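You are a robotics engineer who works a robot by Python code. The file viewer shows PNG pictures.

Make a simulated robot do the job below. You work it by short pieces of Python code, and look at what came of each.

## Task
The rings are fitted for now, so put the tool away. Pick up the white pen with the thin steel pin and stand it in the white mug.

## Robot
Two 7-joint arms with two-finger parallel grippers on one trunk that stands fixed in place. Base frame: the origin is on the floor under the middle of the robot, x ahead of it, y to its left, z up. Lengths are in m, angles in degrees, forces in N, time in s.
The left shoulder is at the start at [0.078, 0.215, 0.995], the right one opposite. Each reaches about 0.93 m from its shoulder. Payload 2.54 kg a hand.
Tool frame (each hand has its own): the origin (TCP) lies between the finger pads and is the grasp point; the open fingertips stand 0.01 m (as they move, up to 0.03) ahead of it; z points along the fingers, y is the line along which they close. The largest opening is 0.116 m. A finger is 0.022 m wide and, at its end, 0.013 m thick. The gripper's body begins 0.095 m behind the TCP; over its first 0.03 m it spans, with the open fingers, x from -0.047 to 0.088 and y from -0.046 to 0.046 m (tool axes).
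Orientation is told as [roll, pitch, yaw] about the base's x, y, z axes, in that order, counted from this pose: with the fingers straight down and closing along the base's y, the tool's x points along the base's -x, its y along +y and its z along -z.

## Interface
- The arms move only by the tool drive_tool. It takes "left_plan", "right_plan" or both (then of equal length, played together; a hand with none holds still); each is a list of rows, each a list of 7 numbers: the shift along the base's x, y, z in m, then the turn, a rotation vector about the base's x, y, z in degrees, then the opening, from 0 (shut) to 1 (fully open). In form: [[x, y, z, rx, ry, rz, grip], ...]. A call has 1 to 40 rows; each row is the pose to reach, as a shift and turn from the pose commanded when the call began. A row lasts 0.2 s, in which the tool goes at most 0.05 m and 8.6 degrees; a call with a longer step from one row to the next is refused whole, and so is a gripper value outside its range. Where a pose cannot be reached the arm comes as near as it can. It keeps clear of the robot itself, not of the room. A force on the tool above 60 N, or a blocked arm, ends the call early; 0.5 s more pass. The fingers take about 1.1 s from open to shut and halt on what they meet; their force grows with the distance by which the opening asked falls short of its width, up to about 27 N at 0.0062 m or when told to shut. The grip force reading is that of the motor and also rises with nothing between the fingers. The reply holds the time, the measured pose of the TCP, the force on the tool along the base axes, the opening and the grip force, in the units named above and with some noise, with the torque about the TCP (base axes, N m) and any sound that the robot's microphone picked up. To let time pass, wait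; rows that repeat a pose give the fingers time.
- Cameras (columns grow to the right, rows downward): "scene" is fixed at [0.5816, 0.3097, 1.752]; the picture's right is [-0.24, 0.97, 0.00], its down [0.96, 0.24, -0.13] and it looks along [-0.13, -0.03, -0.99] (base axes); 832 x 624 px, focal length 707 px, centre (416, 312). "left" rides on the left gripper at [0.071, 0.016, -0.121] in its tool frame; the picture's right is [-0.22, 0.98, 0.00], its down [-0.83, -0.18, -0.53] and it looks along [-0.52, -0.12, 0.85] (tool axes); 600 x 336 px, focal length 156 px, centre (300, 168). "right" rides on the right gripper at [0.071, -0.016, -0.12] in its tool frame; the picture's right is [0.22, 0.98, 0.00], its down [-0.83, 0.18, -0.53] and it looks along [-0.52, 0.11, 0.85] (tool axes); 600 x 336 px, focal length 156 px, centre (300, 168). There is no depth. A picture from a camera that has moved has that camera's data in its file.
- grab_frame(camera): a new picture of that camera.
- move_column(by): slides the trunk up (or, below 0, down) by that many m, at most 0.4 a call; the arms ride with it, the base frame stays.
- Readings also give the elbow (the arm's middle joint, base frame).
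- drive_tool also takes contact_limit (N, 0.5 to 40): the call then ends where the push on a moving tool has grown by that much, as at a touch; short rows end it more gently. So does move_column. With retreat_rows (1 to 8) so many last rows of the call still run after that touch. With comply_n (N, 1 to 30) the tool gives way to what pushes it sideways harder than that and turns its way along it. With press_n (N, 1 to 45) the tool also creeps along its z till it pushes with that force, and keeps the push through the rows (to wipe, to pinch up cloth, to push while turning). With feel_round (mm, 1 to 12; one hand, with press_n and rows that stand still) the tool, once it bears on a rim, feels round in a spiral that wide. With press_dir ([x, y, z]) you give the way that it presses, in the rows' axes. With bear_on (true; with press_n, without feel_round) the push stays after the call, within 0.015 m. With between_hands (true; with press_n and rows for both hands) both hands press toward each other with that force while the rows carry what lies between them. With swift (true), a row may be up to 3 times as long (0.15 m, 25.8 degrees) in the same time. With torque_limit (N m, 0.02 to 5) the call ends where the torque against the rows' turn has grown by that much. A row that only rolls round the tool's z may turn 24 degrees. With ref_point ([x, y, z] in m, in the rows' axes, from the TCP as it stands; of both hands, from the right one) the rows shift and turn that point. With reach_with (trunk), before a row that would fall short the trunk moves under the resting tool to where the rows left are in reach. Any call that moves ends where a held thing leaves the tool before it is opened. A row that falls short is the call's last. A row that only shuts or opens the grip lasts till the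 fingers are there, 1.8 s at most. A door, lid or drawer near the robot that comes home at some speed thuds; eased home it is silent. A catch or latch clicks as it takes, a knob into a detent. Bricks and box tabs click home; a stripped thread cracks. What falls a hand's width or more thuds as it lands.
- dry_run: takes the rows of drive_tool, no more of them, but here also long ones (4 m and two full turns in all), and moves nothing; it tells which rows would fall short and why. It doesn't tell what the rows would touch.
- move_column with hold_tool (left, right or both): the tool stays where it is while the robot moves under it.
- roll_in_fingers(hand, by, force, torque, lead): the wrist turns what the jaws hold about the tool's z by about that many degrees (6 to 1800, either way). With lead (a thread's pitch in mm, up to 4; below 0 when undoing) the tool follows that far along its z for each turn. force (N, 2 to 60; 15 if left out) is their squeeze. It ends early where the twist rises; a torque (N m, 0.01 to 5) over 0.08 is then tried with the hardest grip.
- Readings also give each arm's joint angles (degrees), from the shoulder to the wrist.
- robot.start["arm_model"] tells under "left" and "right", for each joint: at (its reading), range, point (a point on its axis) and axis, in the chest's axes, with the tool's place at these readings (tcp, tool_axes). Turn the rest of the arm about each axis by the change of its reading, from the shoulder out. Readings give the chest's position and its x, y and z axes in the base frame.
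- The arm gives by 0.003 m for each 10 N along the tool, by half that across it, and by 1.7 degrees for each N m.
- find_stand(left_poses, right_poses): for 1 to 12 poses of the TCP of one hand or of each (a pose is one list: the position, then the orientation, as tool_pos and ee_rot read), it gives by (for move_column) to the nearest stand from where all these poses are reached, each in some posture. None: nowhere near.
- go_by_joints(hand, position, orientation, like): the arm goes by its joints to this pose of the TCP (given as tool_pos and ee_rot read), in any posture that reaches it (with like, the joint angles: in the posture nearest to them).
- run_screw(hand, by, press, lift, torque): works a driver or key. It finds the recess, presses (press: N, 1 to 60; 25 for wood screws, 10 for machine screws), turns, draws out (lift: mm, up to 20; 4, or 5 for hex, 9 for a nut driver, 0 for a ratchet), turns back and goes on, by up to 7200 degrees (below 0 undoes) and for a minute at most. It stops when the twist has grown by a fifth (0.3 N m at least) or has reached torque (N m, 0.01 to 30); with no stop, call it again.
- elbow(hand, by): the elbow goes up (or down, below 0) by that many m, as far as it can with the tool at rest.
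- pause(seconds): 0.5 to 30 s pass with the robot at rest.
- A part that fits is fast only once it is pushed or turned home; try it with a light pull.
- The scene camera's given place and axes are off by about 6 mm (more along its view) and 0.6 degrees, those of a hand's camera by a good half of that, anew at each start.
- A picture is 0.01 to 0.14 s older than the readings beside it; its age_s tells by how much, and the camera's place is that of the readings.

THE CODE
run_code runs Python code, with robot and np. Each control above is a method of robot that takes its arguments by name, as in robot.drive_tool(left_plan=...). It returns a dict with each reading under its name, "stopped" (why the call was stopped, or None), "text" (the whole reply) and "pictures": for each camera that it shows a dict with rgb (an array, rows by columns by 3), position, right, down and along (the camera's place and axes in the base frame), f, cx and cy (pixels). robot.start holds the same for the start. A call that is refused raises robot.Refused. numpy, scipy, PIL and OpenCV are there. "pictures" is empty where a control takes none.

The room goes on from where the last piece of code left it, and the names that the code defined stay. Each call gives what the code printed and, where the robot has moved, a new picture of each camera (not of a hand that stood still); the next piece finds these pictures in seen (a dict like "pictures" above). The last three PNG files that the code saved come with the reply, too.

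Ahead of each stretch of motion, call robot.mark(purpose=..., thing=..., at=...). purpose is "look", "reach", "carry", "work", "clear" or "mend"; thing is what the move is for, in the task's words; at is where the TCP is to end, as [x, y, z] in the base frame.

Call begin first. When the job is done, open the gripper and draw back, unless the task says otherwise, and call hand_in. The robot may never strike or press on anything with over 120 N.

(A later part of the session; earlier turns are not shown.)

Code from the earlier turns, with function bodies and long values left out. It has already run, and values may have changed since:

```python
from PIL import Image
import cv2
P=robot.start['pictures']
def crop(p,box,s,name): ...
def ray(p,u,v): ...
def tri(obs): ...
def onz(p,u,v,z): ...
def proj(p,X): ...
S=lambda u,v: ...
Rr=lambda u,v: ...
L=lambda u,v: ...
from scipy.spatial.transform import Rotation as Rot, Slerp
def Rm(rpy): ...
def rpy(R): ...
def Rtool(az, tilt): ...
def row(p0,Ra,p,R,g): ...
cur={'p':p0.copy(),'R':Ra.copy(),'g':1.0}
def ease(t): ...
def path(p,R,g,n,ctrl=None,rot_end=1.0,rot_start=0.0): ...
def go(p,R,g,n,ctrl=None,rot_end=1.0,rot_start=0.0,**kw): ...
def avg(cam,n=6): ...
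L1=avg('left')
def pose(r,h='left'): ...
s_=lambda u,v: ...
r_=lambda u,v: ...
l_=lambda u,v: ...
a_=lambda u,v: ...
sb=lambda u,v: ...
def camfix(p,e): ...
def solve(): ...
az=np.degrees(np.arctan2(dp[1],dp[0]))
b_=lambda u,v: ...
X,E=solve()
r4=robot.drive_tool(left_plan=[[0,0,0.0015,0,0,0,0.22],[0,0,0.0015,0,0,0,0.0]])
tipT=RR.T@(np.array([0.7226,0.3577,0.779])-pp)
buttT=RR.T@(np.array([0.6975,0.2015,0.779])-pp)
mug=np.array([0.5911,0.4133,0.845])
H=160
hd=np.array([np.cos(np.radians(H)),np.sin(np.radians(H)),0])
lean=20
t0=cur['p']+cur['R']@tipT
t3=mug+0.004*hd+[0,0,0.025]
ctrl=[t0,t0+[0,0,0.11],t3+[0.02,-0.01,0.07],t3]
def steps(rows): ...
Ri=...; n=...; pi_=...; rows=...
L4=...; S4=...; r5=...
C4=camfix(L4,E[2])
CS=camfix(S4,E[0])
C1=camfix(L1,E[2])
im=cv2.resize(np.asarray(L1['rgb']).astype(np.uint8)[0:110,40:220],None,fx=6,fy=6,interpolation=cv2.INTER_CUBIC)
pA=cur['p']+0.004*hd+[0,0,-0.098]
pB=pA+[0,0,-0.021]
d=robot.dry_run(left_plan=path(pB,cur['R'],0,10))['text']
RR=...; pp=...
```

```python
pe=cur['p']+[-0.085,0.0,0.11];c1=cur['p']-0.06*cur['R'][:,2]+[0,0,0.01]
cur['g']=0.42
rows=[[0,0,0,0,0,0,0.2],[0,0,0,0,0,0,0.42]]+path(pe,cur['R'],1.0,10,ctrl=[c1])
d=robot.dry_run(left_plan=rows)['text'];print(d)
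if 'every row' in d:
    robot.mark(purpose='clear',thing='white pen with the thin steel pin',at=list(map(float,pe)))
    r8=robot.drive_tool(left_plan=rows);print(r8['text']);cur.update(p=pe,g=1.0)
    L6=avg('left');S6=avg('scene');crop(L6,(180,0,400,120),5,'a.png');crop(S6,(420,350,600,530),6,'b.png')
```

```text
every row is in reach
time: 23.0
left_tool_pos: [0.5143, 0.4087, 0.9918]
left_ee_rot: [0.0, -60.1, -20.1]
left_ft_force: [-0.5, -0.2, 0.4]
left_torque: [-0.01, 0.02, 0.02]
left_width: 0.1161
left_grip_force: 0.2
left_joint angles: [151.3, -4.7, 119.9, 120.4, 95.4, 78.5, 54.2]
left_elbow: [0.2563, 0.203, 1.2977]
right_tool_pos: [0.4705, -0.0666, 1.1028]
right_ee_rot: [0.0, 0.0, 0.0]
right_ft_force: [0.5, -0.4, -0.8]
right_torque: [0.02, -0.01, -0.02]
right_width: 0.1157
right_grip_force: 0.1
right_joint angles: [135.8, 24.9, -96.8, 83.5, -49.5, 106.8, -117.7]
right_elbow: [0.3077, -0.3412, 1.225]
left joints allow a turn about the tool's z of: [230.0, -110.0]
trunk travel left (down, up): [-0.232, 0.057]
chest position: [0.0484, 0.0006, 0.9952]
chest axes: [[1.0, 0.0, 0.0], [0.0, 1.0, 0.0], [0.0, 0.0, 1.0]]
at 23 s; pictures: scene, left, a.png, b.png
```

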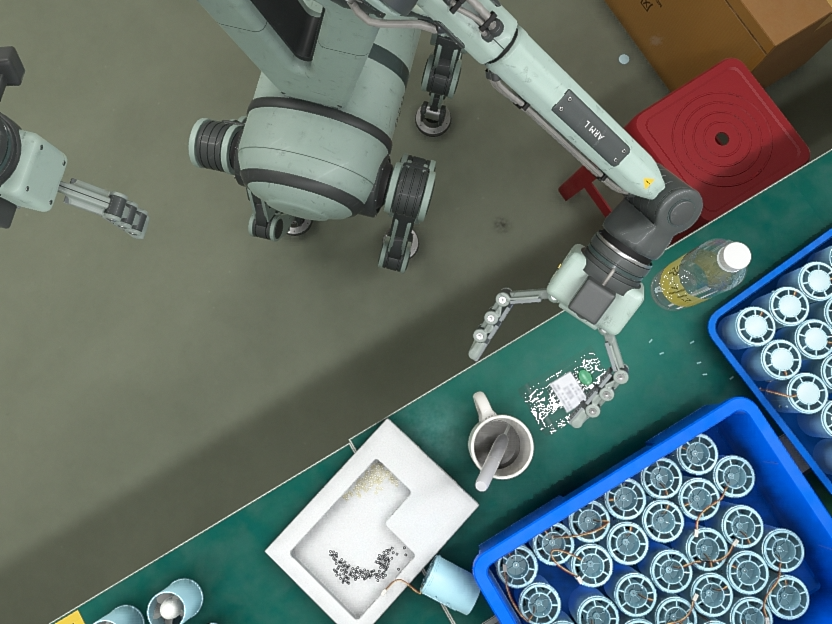

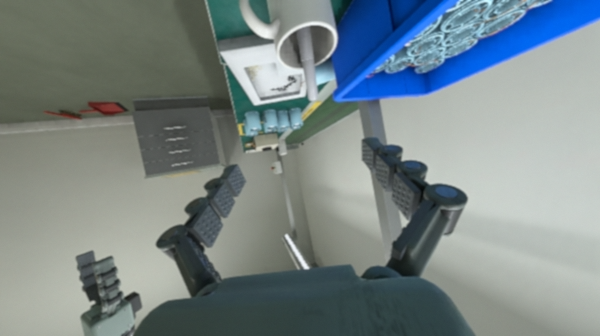

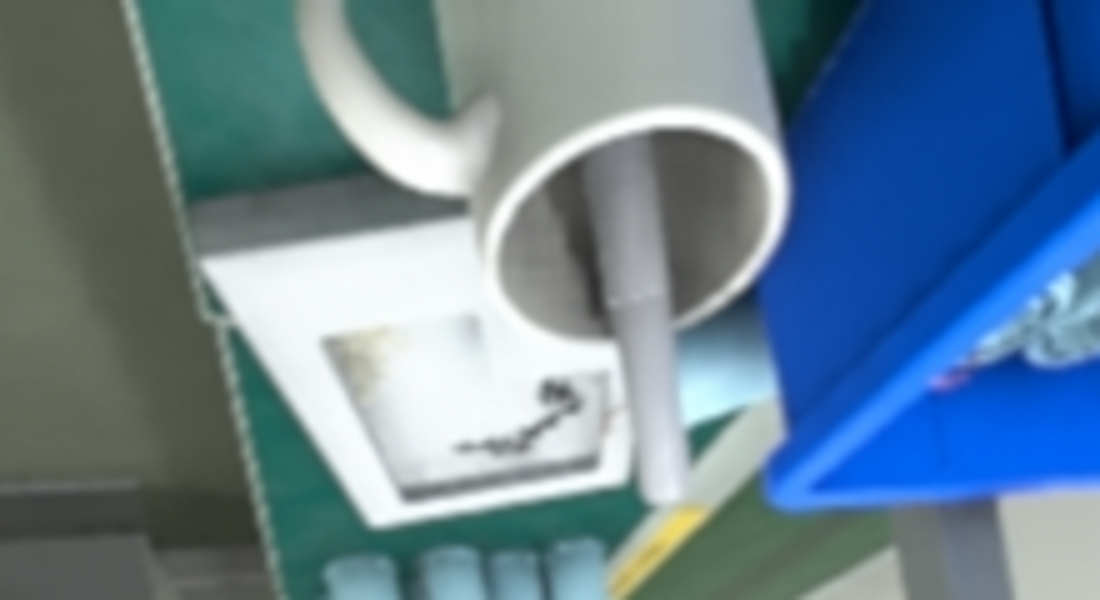

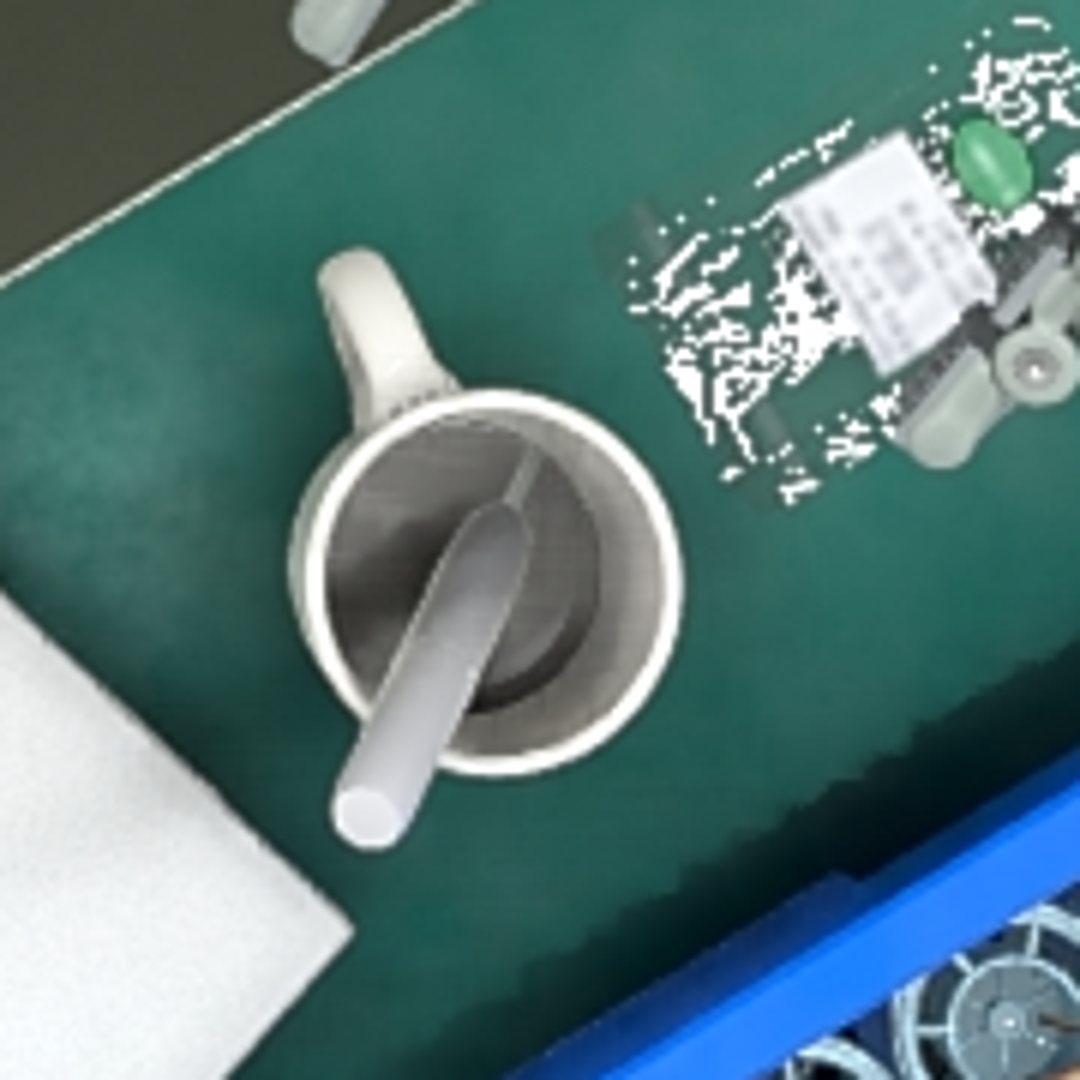

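```python
S7=avg('scene');CS=camfix(S7,E[0]);C6=camfix(L6,E[2])
b,e=tri([(CS,420+368/6,350+818/6),(C6,180+666/5,499/5)]);t=onz(CS,420+539/6,350+447/6,0.757);v=b-t
print(b,e,t,np.linalg.norm(v),np.degrees(np.arccos(v[2]/np.linalg.norm(v))))
print('change at mug',np.abs(S7['rgb']-S6['rgb'])[410:500,465:540].mean())
Image.fromarray(np.clip(np.abs(S7['rgb']-np.asarray(P['scene']['rgb'],float))*3,0,255).astype(np.uint8)).save('a.png')
```

```text
[0.642  0.3944 0.8883] [0.0002, 0.0002] [0.55925785 0.42571261 0.757     ] 0.15832382448012108 33.971772750132295
change at mug 0.3460411522633745
at 23 s; pictures: a.png
```

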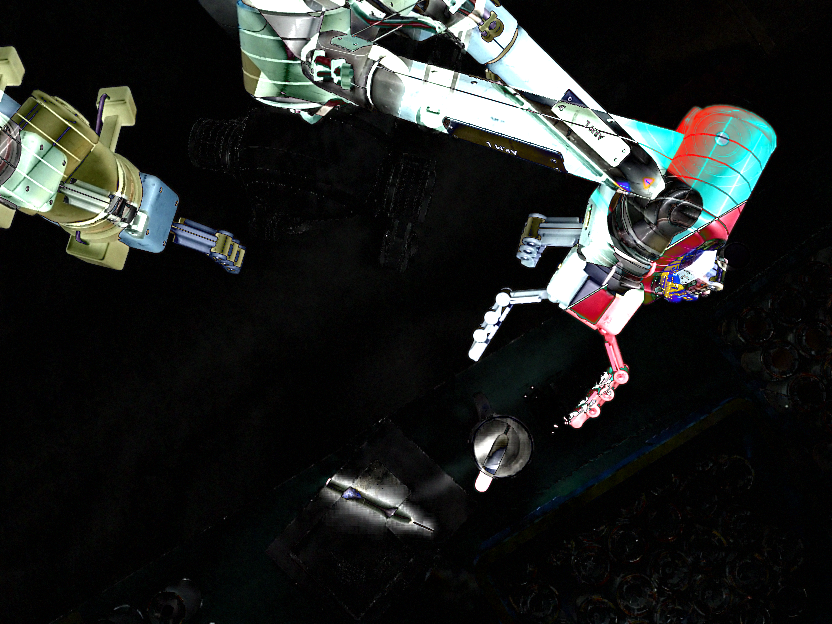

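Request:
hand_in()

```text
Handed in.
```

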